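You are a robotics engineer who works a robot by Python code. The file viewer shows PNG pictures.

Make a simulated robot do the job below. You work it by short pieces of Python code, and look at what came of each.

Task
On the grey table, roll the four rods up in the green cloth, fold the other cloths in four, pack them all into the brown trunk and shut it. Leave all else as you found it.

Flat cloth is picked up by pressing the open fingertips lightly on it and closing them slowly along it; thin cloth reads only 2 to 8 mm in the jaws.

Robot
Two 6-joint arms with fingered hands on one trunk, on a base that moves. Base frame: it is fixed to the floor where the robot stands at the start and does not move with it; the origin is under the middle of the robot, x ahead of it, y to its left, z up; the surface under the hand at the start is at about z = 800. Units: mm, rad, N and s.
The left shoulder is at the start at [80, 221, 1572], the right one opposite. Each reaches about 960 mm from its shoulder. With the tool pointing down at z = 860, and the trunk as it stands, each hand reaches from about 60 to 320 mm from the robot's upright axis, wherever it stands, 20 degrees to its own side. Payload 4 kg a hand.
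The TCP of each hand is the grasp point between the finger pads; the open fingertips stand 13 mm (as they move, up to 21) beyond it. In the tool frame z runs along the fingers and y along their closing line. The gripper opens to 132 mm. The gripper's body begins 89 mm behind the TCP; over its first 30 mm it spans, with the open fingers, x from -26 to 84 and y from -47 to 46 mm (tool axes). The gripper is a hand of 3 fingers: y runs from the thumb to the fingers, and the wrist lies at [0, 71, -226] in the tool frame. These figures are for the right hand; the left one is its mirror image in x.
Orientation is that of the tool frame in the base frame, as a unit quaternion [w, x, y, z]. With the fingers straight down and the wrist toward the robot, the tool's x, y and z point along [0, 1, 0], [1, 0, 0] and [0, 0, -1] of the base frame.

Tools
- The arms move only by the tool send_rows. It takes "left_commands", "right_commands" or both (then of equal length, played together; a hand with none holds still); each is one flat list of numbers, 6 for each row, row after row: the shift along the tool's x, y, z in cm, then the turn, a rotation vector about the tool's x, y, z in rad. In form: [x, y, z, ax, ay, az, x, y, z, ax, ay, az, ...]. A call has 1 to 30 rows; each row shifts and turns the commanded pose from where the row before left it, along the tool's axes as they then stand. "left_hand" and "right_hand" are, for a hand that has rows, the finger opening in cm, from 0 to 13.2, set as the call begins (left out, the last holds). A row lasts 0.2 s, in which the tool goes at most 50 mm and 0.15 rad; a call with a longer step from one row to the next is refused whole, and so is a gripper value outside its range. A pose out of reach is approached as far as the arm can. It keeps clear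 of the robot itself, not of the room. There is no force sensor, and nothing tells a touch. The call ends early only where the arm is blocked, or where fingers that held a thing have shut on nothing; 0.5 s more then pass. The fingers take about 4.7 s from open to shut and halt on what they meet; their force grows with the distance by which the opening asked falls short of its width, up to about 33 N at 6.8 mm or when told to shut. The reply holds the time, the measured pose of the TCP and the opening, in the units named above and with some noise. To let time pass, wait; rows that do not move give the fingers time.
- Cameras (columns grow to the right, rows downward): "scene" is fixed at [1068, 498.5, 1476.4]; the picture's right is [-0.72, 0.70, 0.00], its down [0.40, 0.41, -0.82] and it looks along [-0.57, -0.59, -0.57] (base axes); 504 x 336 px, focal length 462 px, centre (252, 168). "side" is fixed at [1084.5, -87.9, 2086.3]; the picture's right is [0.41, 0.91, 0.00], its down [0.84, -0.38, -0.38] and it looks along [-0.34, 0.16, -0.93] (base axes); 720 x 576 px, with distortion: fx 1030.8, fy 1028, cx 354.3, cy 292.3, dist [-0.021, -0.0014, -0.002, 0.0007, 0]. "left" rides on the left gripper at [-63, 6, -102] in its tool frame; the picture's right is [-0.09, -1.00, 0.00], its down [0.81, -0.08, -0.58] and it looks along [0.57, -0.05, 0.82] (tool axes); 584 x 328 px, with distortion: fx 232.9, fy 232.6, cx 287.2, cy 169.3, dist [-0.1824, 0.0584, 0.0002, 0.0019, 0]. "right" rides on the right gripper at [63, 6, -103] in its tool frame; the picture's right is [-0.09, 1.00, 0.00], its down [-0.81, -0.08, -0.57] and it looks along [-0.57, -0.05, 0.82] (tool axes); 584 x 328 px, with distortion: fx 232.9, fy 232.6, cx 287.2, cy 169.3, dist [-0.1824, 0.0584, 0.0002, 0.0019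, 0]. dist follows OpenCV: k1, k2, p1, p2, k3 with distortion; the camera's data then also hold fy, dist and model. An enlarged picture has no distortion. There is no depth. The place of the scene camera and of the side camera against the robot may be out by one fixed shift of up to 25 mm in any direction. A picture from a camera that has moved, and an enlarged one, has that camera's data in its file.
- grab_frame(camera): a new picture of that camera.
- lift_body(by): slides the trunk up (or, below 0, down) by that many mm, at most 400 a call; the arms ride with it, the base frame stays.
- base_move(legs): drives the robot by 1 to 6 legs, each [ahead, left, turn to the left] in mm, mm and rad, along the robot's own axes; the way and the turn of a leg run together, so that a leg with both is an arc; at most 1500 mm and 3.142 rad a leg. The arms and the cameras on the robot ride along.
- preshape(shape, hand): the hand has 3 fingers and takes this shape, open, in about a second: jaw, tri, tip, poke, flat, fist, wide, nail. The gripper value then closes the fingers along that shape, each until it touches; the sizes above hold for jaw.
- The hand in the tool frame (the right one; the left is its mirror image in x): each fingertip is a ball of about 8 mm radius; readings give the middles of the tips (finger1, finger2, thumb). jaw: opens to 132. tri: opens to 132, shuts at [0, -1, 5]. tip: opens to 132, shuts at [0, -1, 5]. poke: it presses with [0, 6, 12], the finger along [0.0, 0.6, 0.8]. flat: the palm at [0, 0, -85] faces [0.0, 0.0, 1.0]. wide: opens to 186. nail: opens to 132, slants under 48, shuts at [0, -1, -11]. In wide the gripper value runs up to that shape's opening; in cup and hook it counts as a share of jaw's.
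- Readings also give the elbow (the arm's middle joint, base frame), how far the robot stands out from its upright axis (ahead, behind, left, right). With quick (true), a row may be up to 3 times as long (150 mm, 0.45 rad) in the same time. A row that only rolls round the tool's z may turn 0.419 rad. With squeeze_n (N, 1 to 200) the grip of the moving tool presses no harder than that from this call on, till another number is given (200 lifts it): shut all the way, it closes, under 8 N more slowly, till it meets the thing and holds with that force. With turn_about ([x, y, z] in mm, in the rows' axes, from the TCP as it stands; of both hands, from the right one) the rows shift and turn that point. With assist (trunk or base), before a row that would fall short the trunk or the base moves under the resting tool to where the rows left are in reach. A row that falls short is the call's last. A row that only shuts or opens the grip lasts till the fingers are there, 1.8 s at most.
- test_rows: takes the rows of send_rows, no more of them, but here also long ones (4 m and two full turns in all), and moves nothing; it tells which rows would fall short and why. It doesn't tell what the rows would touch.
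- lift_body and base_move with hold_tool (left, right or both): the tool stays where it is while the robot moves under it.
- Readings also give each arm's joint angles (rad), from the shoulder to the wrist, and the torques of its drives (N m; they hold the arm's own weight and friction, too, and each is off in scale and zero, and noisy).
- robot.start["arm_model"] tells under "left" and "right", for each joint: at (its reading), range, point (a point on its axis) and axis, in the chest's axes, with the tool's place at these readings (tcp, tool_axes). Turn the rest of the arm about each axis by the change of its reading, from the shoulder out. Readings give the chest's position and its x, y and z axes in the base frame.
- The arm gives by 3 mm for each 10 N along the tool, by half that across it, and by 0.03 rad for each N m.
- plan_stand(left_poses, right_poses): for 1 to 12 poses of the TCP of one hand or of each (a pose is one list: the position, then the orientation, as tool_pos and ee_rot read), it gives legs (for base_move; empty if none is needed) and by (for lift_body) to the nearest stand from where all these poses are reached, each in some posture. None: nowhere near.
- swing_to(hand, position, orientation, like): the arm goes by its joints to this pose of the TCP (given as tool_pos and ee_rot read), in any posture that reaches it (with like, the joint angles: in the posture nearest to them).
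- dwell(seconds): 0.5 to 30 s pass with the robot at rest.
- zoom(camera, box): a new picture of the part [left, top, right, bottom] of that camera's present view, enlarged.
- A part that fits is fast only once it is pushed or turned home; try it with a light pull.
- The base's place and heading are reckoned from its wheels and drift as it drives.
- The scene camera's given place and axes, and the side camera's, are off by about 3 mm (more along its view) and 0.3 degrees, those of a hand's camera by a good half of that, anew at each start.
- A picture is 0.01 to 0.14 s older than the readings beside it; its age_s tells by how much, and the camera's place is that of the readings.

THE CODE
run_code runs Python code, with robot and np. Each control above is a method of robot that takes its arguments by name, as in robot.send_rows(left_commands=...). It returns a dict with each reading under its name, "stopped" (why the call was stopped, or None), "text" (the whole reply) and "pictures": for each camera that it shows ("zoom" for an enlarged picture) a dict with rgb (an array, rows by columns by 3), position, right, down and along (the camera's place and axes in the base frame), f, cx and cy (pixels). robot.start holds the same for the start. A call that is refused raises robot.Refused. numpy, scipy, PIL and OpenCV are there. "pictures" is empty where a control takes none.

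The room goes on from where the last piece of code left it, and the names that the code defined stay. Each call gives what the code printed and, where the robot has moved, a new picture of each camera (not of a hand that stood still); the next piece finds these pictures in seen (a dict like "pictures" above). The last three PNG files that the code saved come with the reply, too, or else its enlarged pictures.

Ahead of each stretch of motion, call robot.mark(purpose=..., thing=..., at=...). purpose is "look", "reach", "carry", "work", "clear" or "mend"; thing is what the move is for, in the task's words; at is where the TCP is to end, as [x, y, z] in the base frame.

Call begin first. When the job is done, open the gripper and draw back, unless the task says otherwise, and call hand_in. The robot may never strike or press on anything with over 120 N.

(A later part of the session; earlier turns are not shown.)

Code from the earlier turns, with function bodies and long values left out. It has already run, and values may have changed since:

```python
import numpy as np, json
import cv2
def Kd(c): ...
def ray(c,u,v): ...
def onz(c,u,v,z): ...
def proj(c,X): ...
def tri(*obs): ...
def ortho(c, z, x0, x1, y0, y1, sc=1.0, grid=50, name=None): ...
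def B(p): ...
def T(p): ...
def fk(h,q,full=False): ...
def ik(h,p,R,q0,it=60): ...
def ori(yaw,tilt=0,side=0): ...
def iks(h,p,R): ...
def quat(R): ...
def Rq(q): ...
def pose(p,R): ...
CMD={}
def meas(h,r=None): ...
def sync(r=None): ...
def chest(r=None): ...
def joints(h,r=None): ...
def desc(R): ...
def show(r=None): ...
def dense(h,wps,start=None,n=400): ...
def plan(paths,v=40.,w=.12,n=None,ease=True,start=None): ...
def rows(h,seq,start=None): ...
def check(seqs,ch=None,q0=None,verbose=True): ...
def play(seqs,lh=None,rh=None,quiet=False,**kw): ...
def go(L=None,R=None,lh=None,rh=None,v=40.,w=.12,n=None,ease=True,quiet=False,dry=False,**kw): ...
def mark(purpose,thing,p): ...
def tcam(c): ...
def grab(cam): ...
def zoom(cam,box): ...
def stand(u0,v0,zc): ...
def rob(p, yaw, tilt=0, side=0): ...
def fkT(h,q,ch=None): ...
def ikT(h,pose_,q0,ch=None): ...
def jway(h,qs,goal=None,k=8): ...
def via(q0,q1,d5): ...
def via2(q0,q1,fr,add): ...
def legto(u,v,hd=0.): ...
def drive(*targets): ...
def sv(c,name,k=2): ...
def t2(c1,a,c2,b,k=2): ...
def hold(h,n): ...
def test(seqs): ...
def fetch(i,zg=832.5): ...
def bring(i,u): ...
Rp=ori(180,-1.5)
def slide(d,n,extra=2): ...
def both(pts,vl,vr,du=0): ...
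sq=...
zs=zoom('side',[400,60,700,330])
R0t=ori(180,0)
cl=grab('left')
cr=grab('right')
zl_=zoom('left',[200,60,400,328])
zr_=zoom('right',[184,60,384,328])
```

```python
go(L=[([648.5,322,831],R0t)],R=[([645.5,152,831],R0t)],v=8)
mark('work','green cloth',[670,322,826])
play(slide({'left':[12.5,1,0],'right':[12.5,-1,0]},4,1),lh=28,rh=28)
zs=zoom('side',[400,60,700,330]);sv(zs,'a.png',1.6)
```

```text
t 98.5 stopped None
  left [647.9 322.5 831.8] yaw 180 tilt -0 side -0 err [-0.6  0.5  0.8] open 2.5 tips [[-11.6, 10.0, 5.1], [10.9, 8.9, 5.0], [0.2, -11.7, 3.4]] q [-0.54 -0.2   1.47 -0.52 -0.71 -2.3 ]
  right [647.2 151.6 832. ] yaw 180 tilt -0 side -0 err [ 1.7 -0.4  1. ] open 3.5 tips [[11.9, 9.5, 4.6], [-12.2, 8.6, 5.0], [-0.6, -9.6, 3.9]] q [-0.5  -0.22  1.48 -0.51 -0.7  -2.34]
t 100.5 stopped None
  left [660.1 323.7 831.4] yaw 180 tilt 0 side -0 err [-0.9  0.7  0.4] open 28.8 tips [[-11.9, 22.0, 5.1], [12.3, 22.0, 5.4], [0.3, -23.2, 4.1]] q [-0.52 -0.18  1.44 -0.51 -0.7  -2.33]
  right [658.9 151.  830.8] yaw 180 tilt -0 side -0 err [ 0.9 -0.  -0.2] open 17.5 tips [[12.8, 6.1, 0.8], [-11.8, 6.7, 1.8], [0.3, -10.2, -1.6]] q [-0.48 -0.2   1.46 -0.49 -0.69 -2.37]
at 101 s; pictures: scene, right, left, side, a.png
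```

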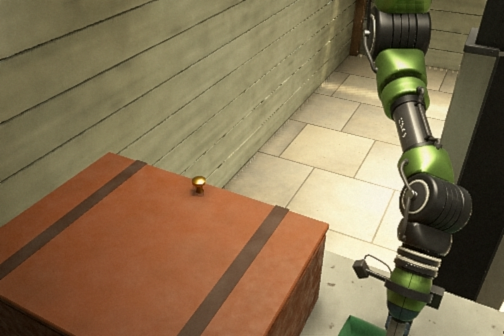

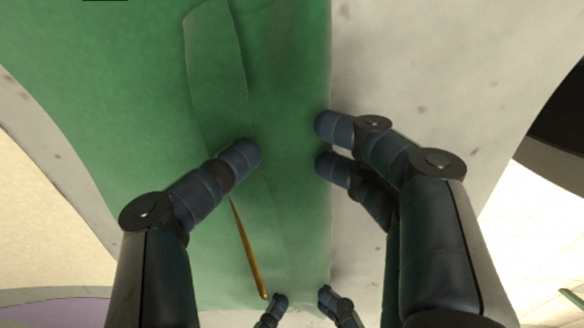

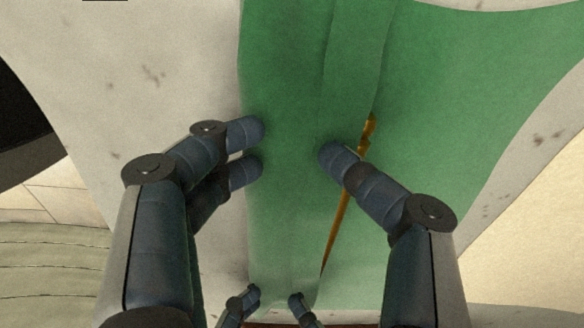

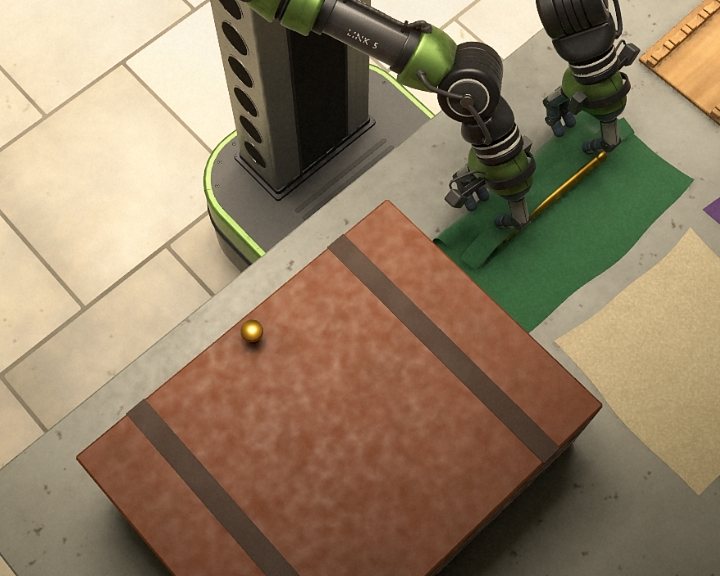

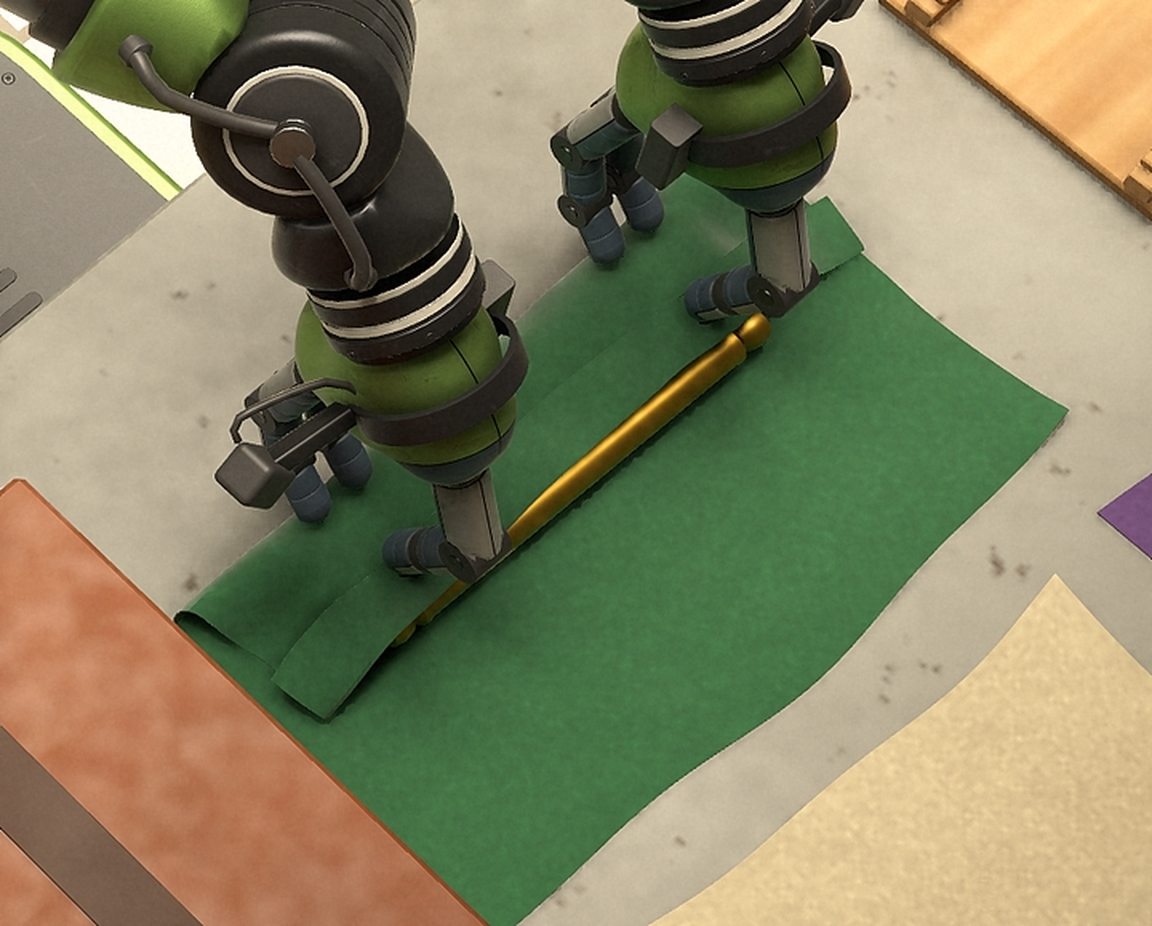

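```python
r=robot.grab_frame(camera='right');print(r['text'][:900])
zl_=zoom('left',[200,0,400,328]);zr_=zoom('right',[184,0,384,328])
ortho(zl_,820,600,730,150,400,4.4,10,'b.png');ortho(zr_,820,600,730,70,320,4.4,10,'c.png');ortho(zs,816,590,760,40,440,2.8,10,'a.png');
```

```text
taken
at 101 s; pictures: b.png, c.png, a.png
```

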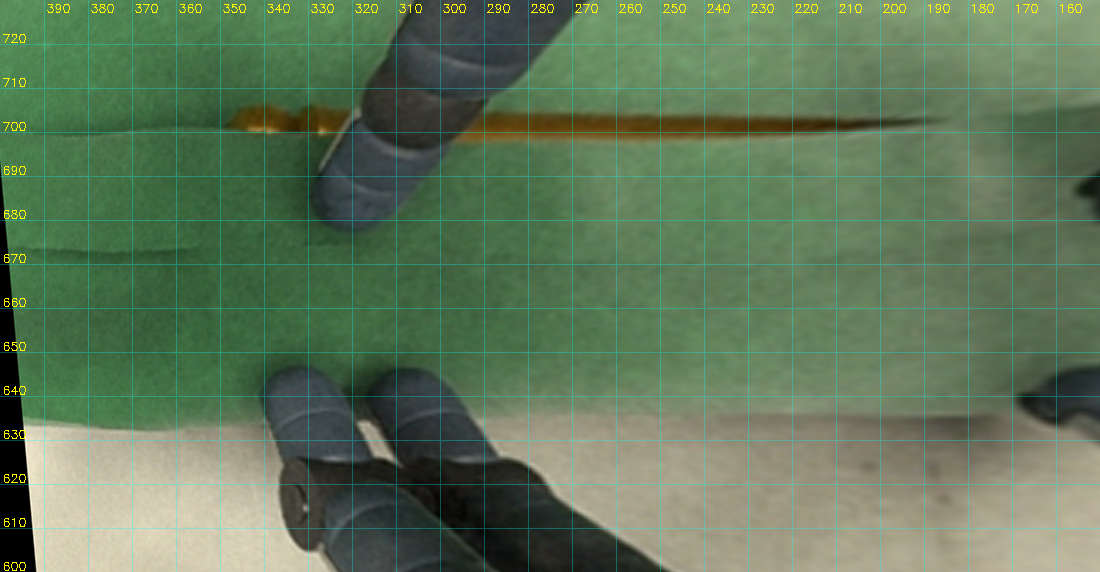

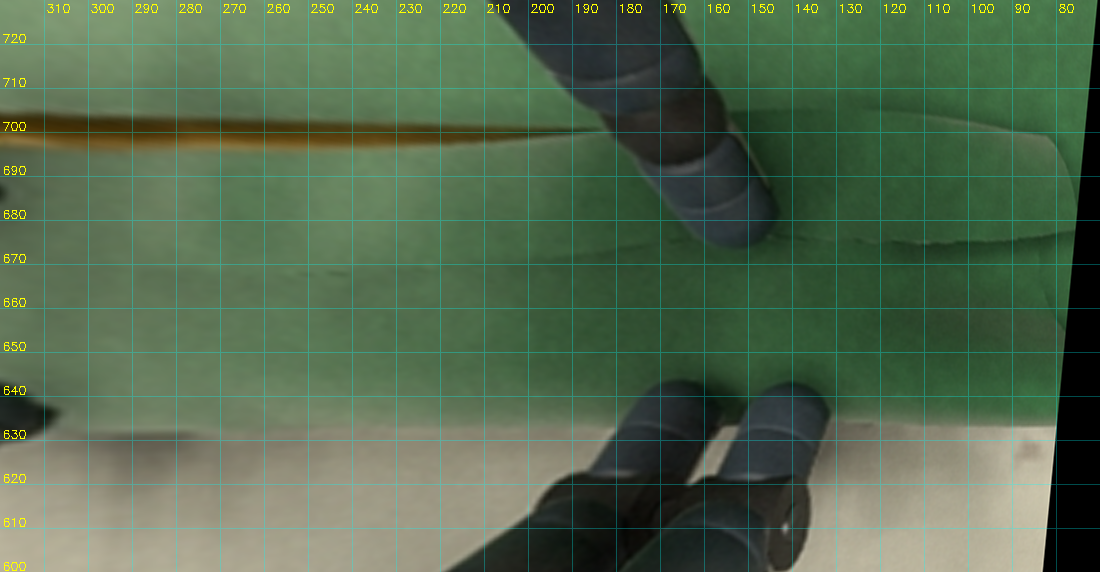

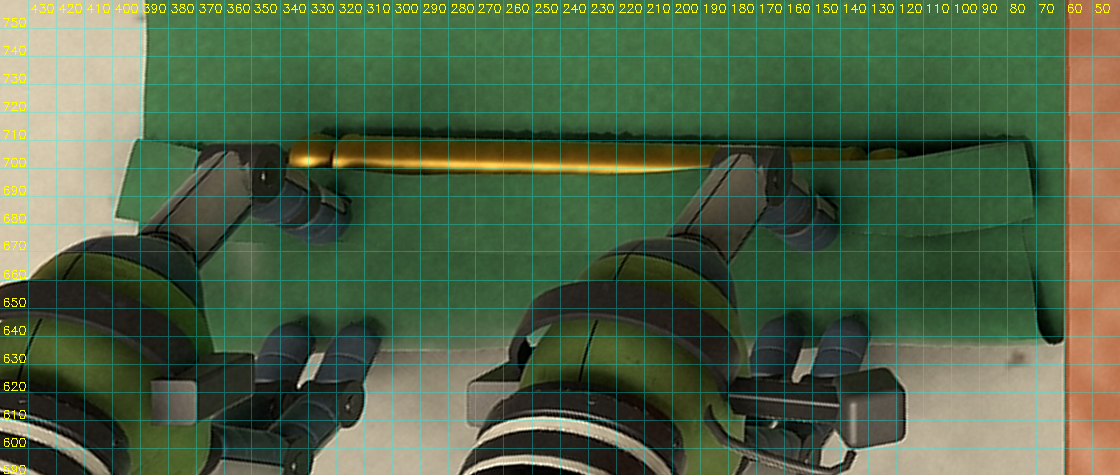

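```python
mark('work','green cloth',[708,323,830])
go(L=[([709,323,830.5],R0t)],R=[([707,151,830.3],R0t)],v=8)
zs=zoom('side',[420,80,700,340]);sv(zs,'a.png',1.6)
```

```text
t 103.4 stopped None
  left [707.6 322.9 830. ] yaw 180 tilt -0 side -0 err [-1.4 -0.1 -0.5] open 29.2 tips [[-11.9, 22.0, 5.1], [12.3, 22.0, 5.4], [-0.3, -23.8, 4.3]] q [-0.44 -0.06  1.33 -0.45 -0.67 -2.43]
  right [707.2 150.8 830.8] yaw 180 tilt -0 side -0 err [ 0.2 -0.2  0.5] open 27.2 tips [[12.6, 22.2, 5.5], [-11.5, 21.4, 4.8], [-0.1, -23.0, 3.5]] q [-0.41 -0.08  1.35 -0.43 -0.67 -2.47]
at 104 s; pictures: scene, right, left, side, a.png
```

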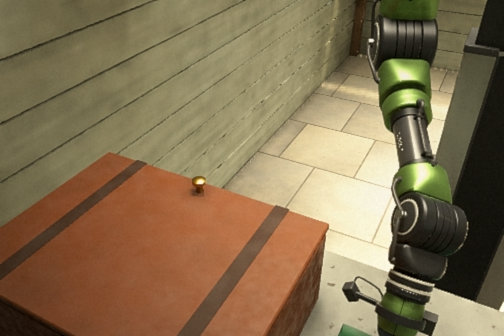

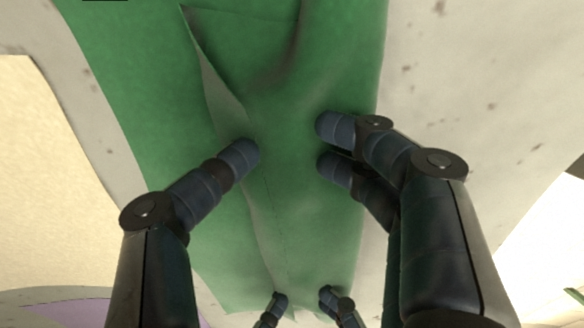

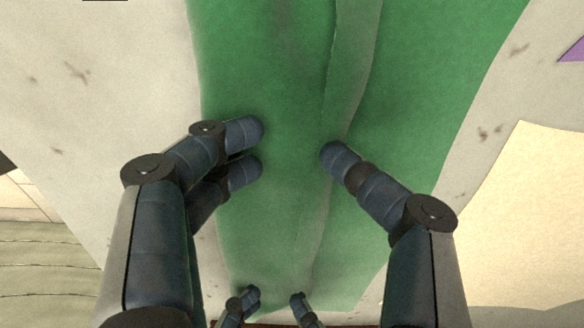

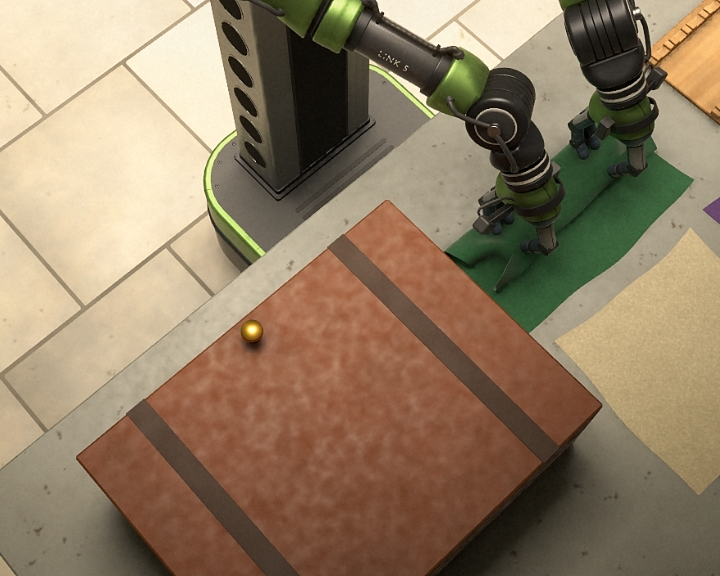

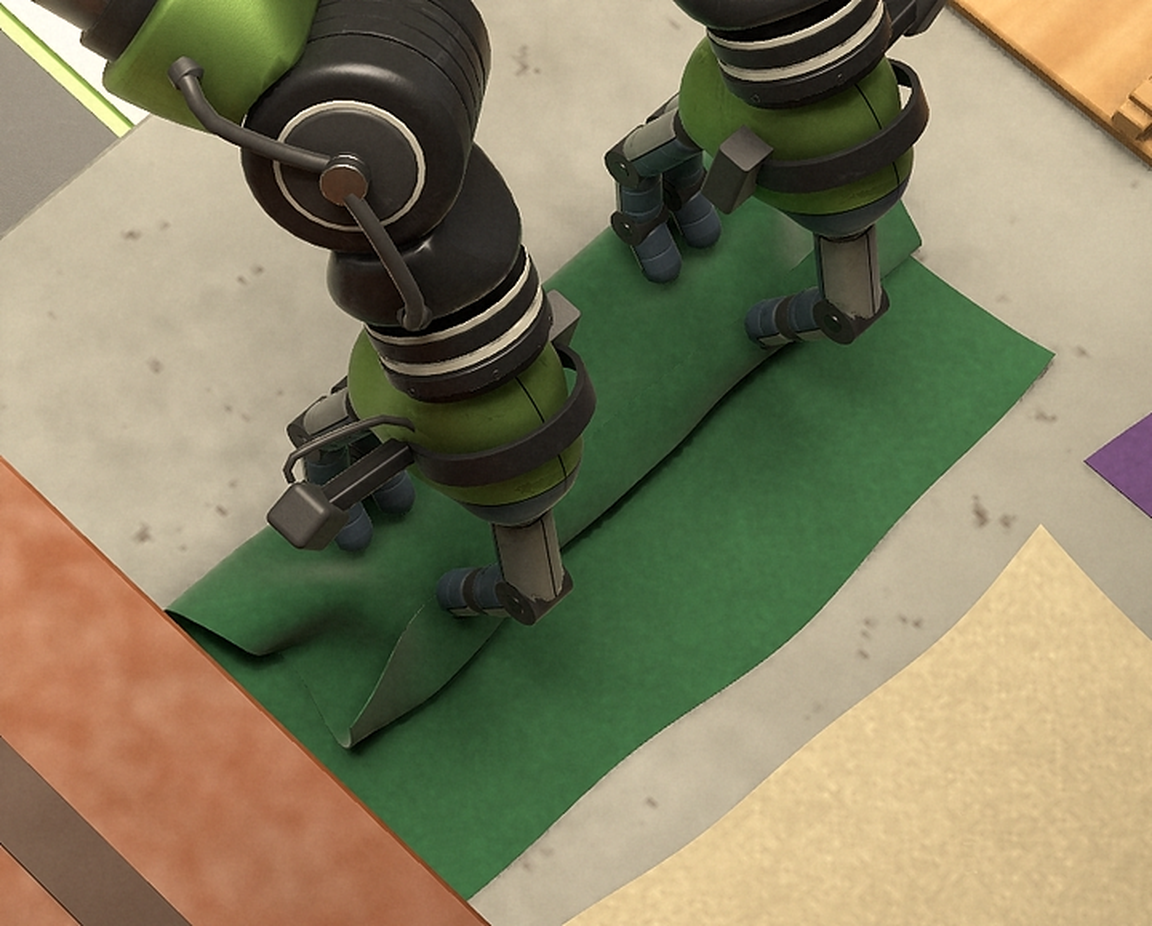

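```python
def fpose(uf,v,zf,tilt,half=22):
    # pose such that the two fingers' tip middle is at (uf,v,zf)
    R=ori(180,tilt);return (np.array([uf,v,zf])-R@np.array([0,half,5.]),R)
print(CMD['left'][0]+CMD['left'][1]@[0,22,5])
go(L=[fpose(700,323,825.3,-8),fpose(713,323,825.3,-15)],R=[fpose(698,151,825.3,-8),fpose(711,151,825.3,-15)],v=7,w=.06)
zs=zoom('side',[420,80,700,340]);sv(zs,'a.png',1.6)
```

```text
[687.  323.  825.5]
t 105.6 stopped None
  left [734.3 323.1 823.3] yaw 180 tilt -15 side -0 err [-1.3  0.1 -1.1] open 28.8 tips [[-11.9, 22.0, 5.1], [12.3, 22.0, 5.4], [-0.3, -23.1, 4.4]] q [-0.36  0.16  1.08 -0.2  -0.83 -2.69]
  right [734.1 150.4 824.2] yaw 180 tilt -15 side -0 err [ 0.6 -0.6 -0.2] open 27.0 tips [[12.6, 22.2, 5.5], [-11.8, 21.4, 5.7], [-0.1, -23.0, 3.5]] q [-0.32  0.14  1.11 -0.19 -0.84 -2.72]
at 106 s; pictures: scene, right, left, side, a.png
```

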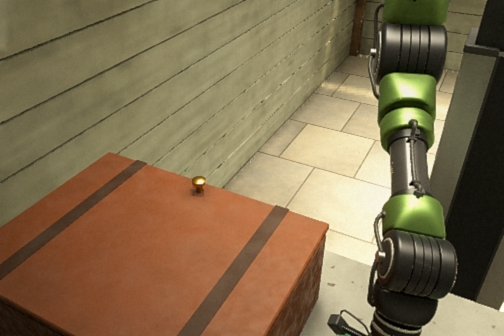

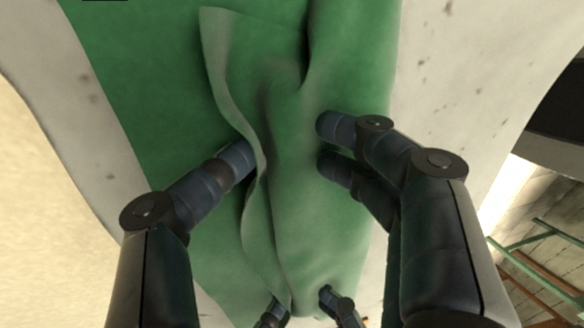

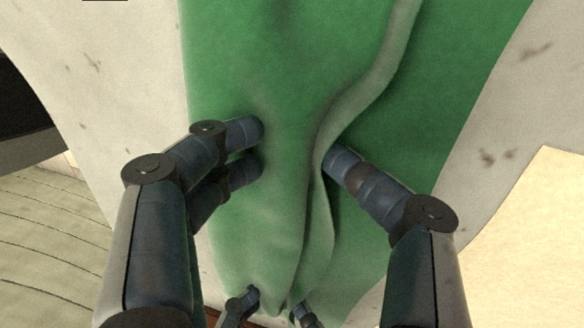

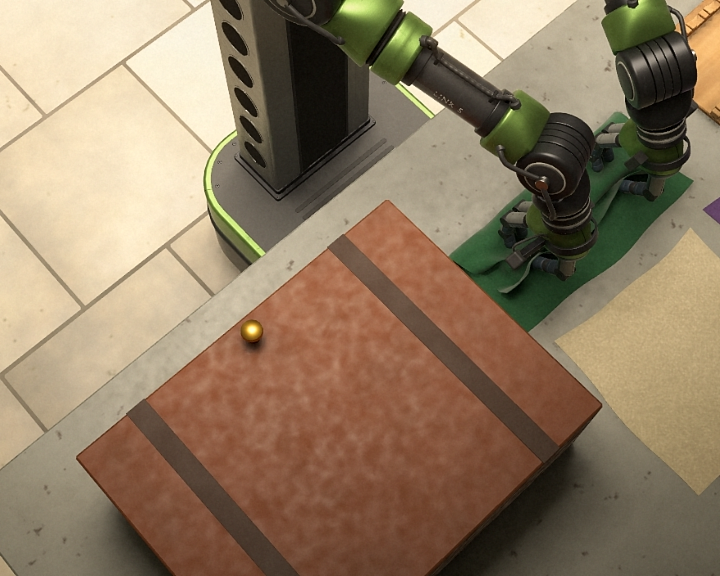

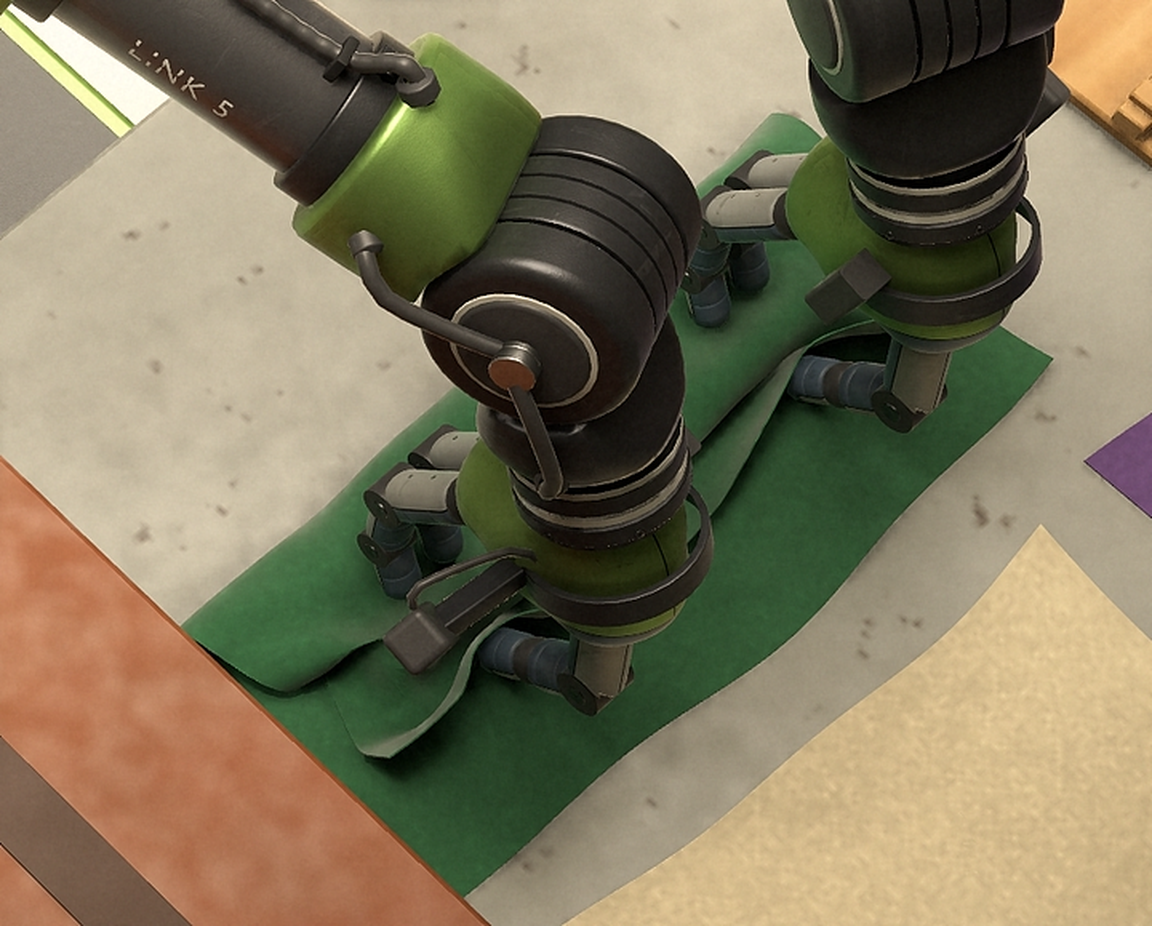

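```python
go(L=[fpose(713,323,825.3,-5,26),fpose(712,323,825,14,28)],R=[fpose(711,151,825.3,-5,26),fpose(710,151,825,14,28)],lh=40,rh=40,v=7,w=.09)
zs=zoom('side',[420,80,700,340]);sv(zs,'a.png',1.6)
zl_=zoom('left',[180,0,440,328]);zr_=zoom('right',[144,0,404,328])
ortho(zl_,812,650,810,150,410,4,10,'b.png');ortho(zr_,812,650,810,60,320,4,10,'c.png');
```

```text
t 108.0 stopped None
  left [737.3 323.2 835.6] yaw 180 tilt 14 side -0 err [-0.7  0.2 -1. ] open 40.2 tips [[-11.9, 28.0, 5.1], [11.5, 28.1, 4.8], [0.2, -29.7, 4.4]] q [-0.48 -0.1   1.3  -0.9  -0.5  -2.01]
  right [736.7 151.  836.5] yaw 180 tilt 14 side 0 err [ 0.8  0.  -0.1] open 38.8 tips [[11.6, 28.7, 4.8], [-12.3, 27.7, 5.6], [0.5, -29.3, 5.4]] q [-0.44 -0.12  1.33 -0.86 -0.47 -2.07]
at 108 s; pictures: scene, right, left, side, a.png, b.png, c.png
```

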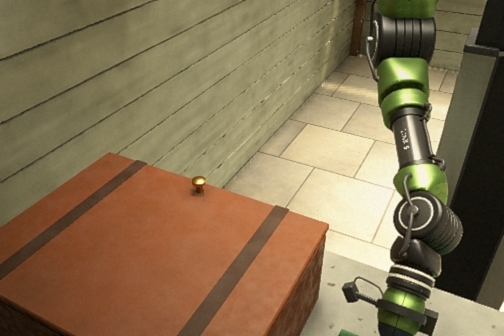

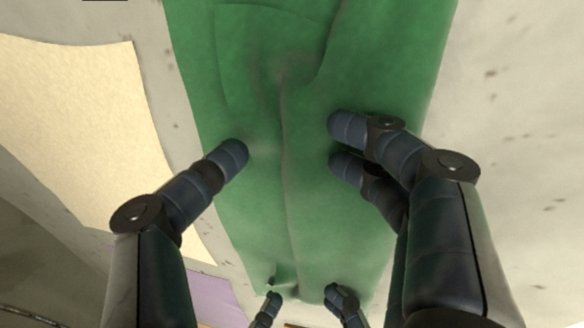

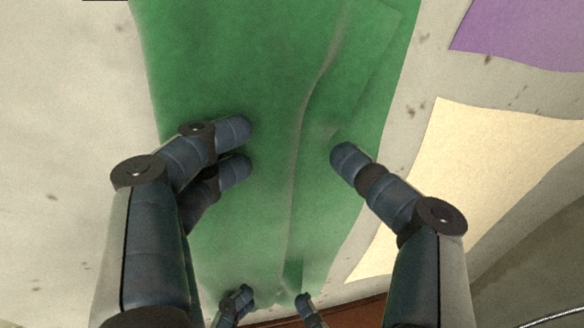

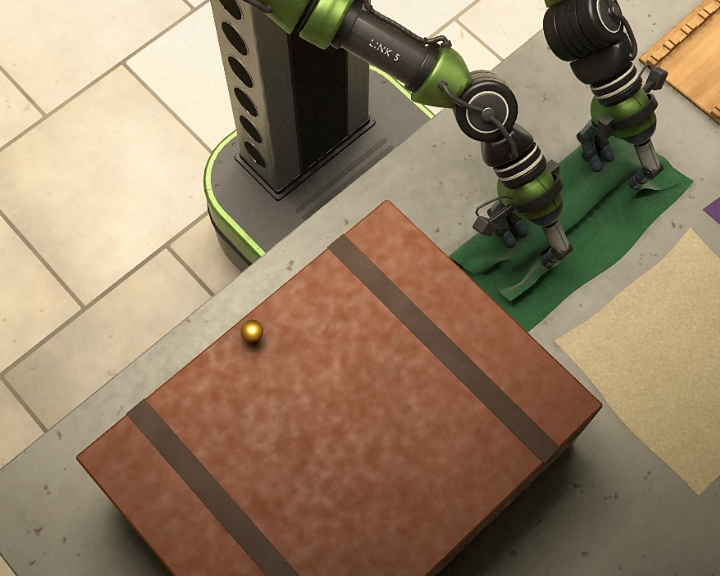

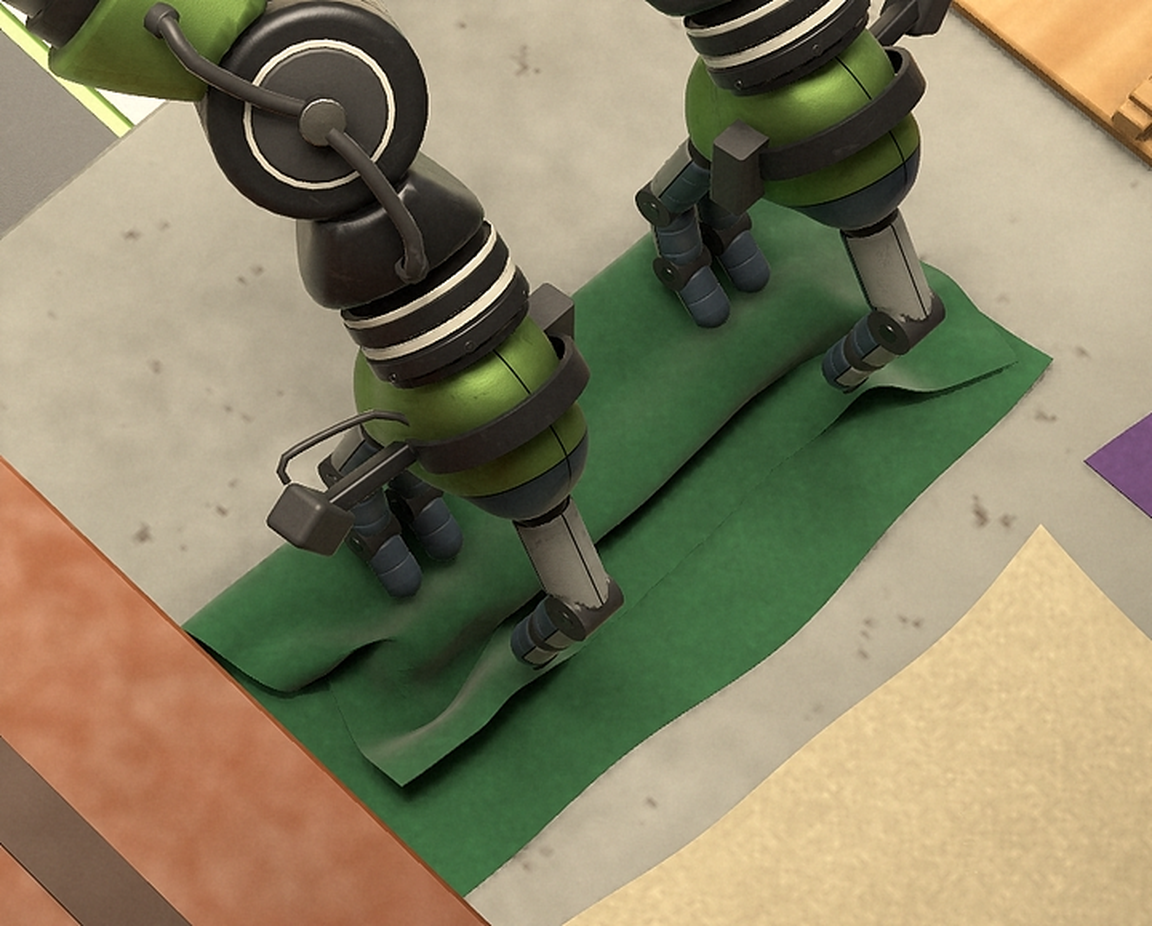

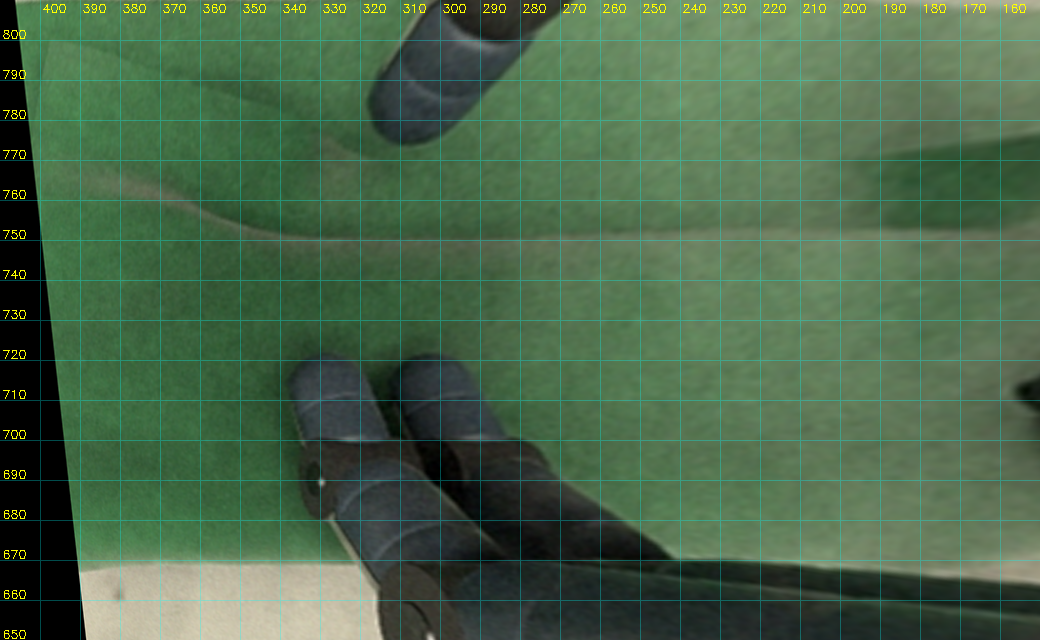

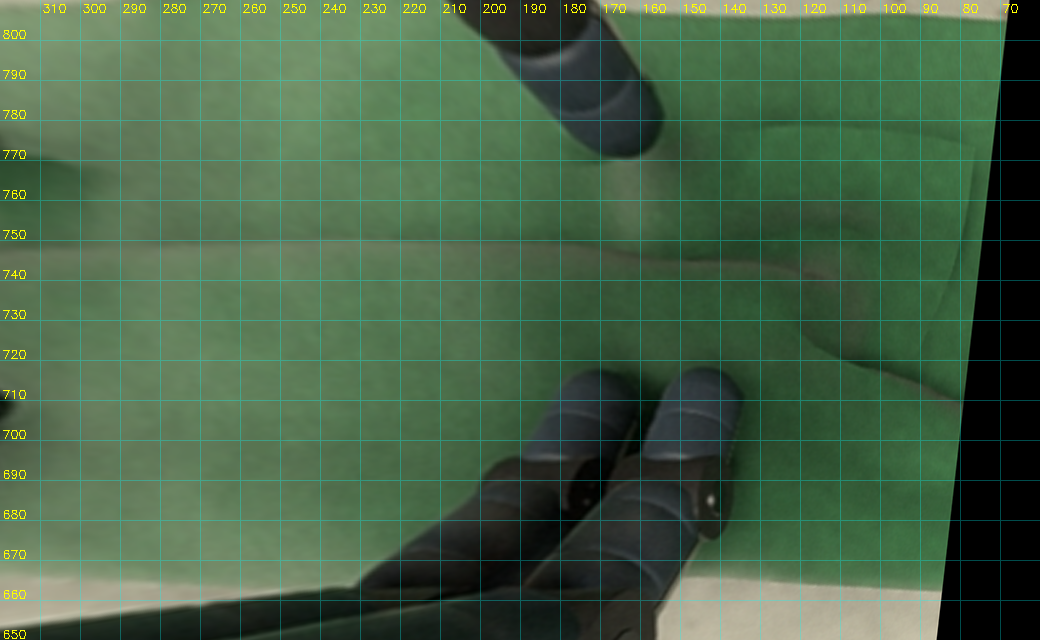

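```python
def tpose(ut,v,zt,tilt,half=29):
    R=ori(180,tilt);return (np.array([ut,v,zt])-R@np.array([0,-half,4.5]),R)
def backstroke(u0,v,tilt=-13):
    return [tpose(u0+16,v,816.5,tilt),tpose(u0+6,v,820.8,tilt),tpose(u0-6,v,824,tilt),tpose(u0-19,v,825.2,tilt),tpose(u0-32,v,824.5,tilt)]
mark('work','green cloth',[672,320,835])
go(L=[tpose(766,322,830,-2),tpose(757,320,817,-13)],R=[tpose(764,153,830,-2),tpose(755,154,817,-13)],v=12,w=.1,quiet=True)
go(L=backstroke(731,320),R=backstroke(729,154),v=8)
zs=zoom('side',[420,80,700,340]);sv(zs,'a.png',1.6)
```

```text
t 112.8 stopped None
  left [671.6 320.1 835.6] yaw 180 tilt -13 side 0 err [-0.2  0.1  0.2] open 40.0 tips [[-11.9, 28.0, 5.1], [11.5, 28.1, 4.8], [0.2, -29.7, 4.4]] q [-0.44 -0.04  1.36 -0.25 -0.89 -2.59]
  right [671.2 154.  836.3] yaw 180 tilt -13 side -0 err [1.5 0.  0.9] open 38.8 tips [[12.0, 28.2, 6.0], [-12.3, 27.7, 5.6], [0.2, -28.4, 3.9]] q [-0.4  -0.06  1.38 -0.24 -0.89 -2.63]
at 113 s; pictures: scene, right, left, side, a.png
```

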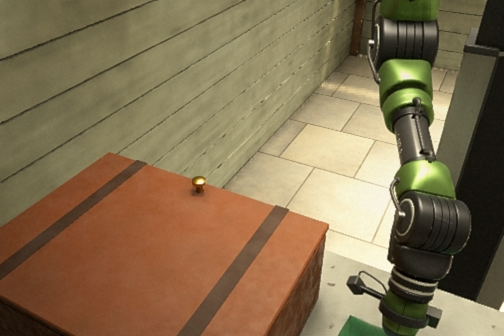

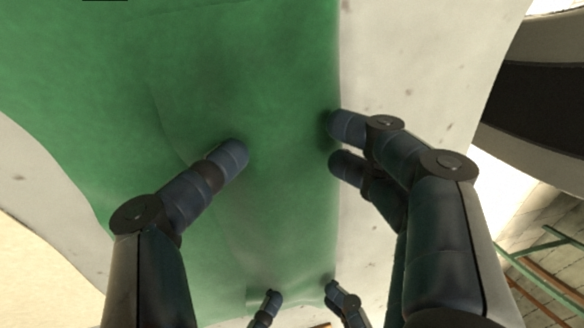

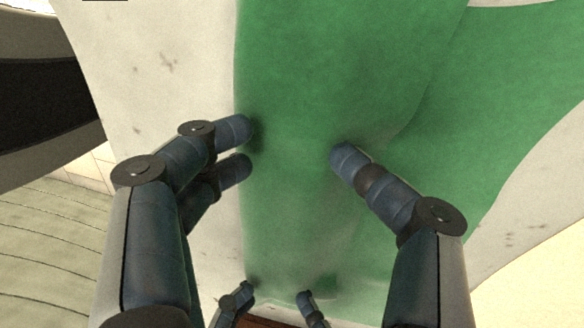

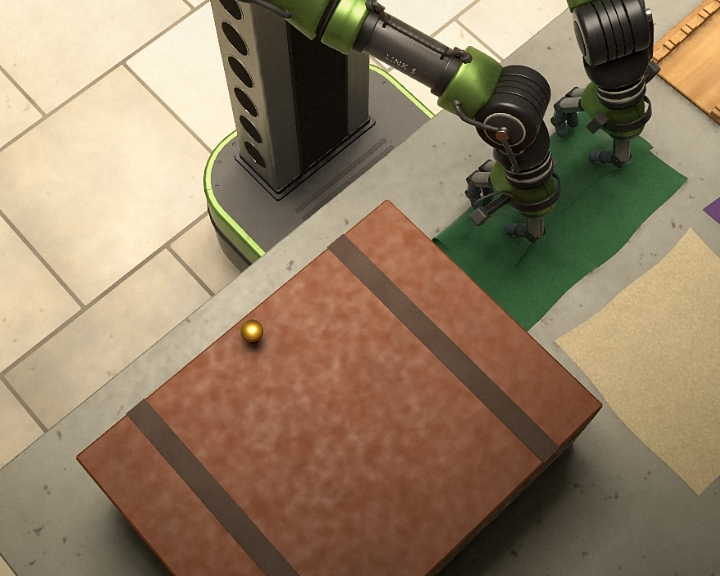

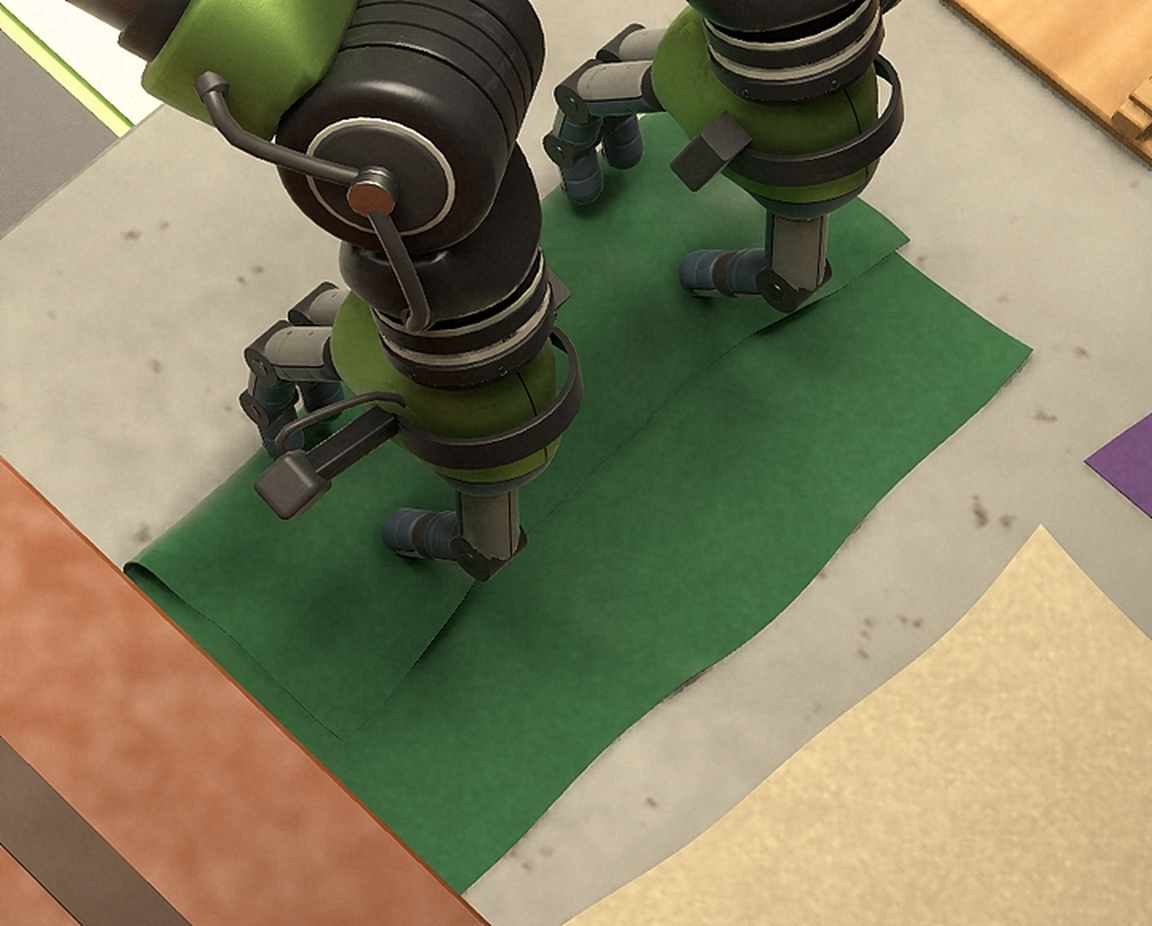

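```python
def enh(im,k=3):
    g=im.astype(float);bl=cv2.GaussianBlur(g,(0,0),12);return np.clip(g+k*(cv2.GaussianBlur(g,(0,0),1)-bl),0,255).astype(np.uint8)
def oview(c,z,x0,x1,y0,y1,sc,name,grid=20,k=2.):
    c=dict(c);c['rgb']=enh(c['rgb'],k) if k else c['rgb'];return ortho(c,z,x0,x1,y0,y1,sc,grid,name)
zl_=zoom('left',[180,0,480,328]);zr_=zoom('right',[104,0,404,328])
oview(zl_,810,610,830,150,420,3.6,'b.png');oview(zr_,810,610,830,50,320,3.6,'c.png');oview(zs,806,610,840,40,440,2.8,'a.png');
```

```text
at 113 s; pictures: b.png, c.png, a.png
```

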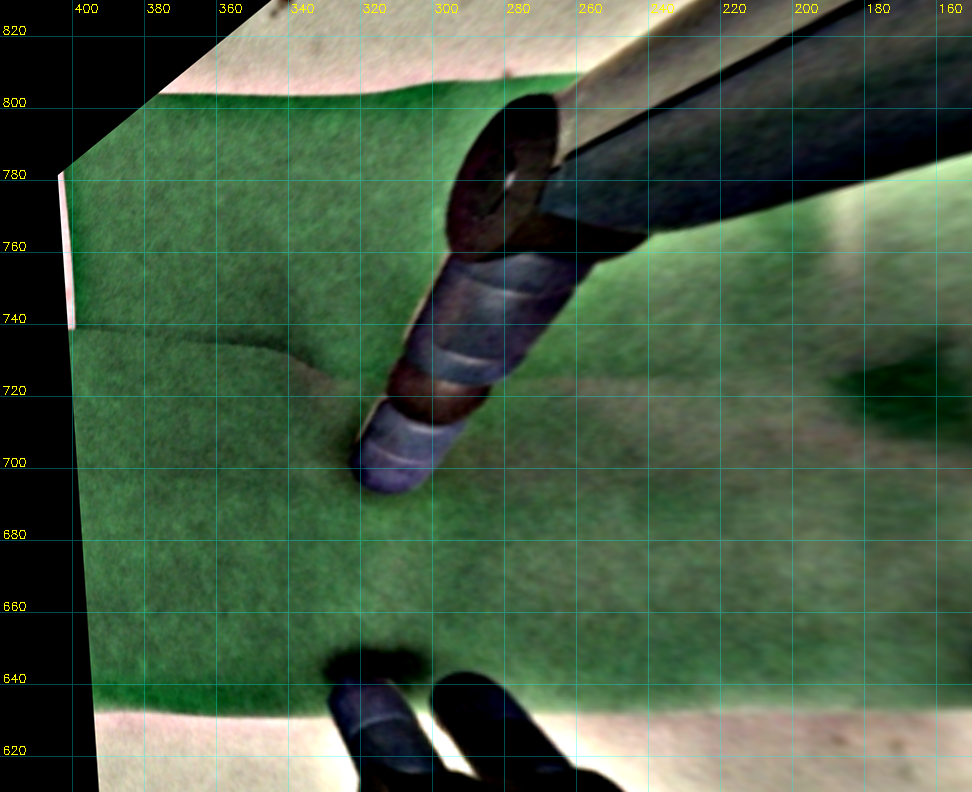

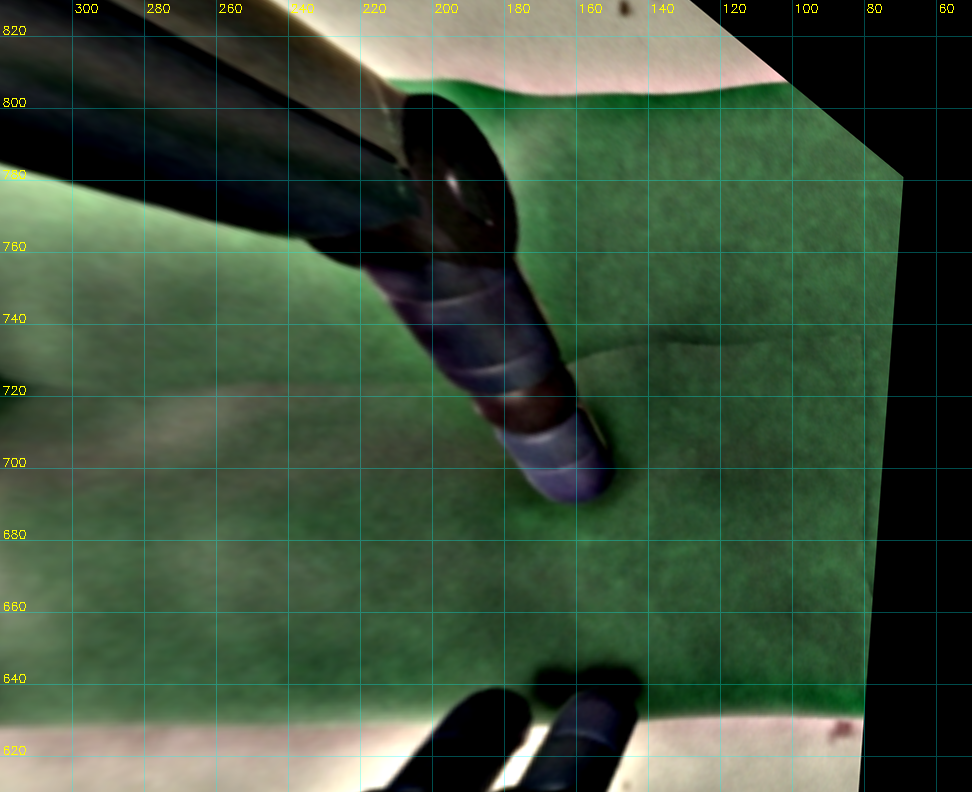

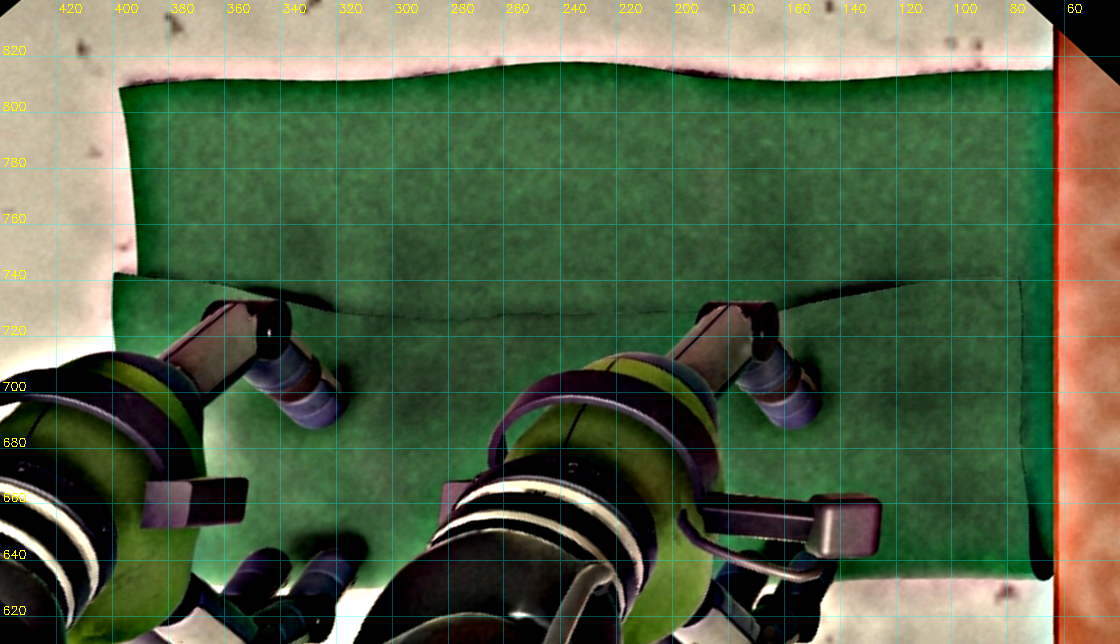

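```python
def bs2(u0,v,tilt=-13):
    return [tpose(u0+6,v,834,tilt),tpose(u0+21,v,828,tilt),tpose(u0+17,v,817,tilt),tpose(u0+6,v,820.8,tilt),tpose(u0-6,v,824,tilt),tpose(u0-19,v,825.2,tilt),tpose(u0-26,v,825,tilt)]
go(L=bs2(701,320),R=bs2(699,154),v=9,quiet=True)
mark('reach','green cloth',[790,368,845])
go(L=[tpose(680,322,845,-10),([760,360,858],ori(180,0)),([788,368,850],Rp)],R=[tpose(678,152,845,-10),([760,116,858],ori(180,0)),([790,108,850],Rp)],lh=24,rh=24,v=28)
zs=zoom('side',[400,60,700,340]);sv(zs,'a.png',1.6)
cl=grab('left');cr=grab('right')
oview(cl,802,590,880,200,440,3,'b.png',10,.5);oview(cr,802,590,880,40,280,3,'c.png',10,.5);
```

```text
t 118.4 stopped None
  left [787.4 367.9 849.2] yaw 180 tilt -1 side 0 err [-0.6 -0.1 -0.8] open 23.2 tips [[-12.0, 19.1, 4.8], [11.7, 19.4, 6.0], [0.2, -21.4, 3.8]] q [-0.25  0.09  1.22 -0.25 -0.67 -2.75]
  right [790.8 107.6 850. ] yaw 180 tilt -1 side 0 err [ 0.8 -0.4  0. ] open 24.0 tips [[12.2, 19.5, 5.1], [-12.1, 20.1, 5.3], [-0.8, -21.1, 4.0]] q [-0.22  0.09  1.23 -0.22 -0.66 -2.79]
at 118 s; pictures: scene, right, left, side, a.png, b.png, c.png
```

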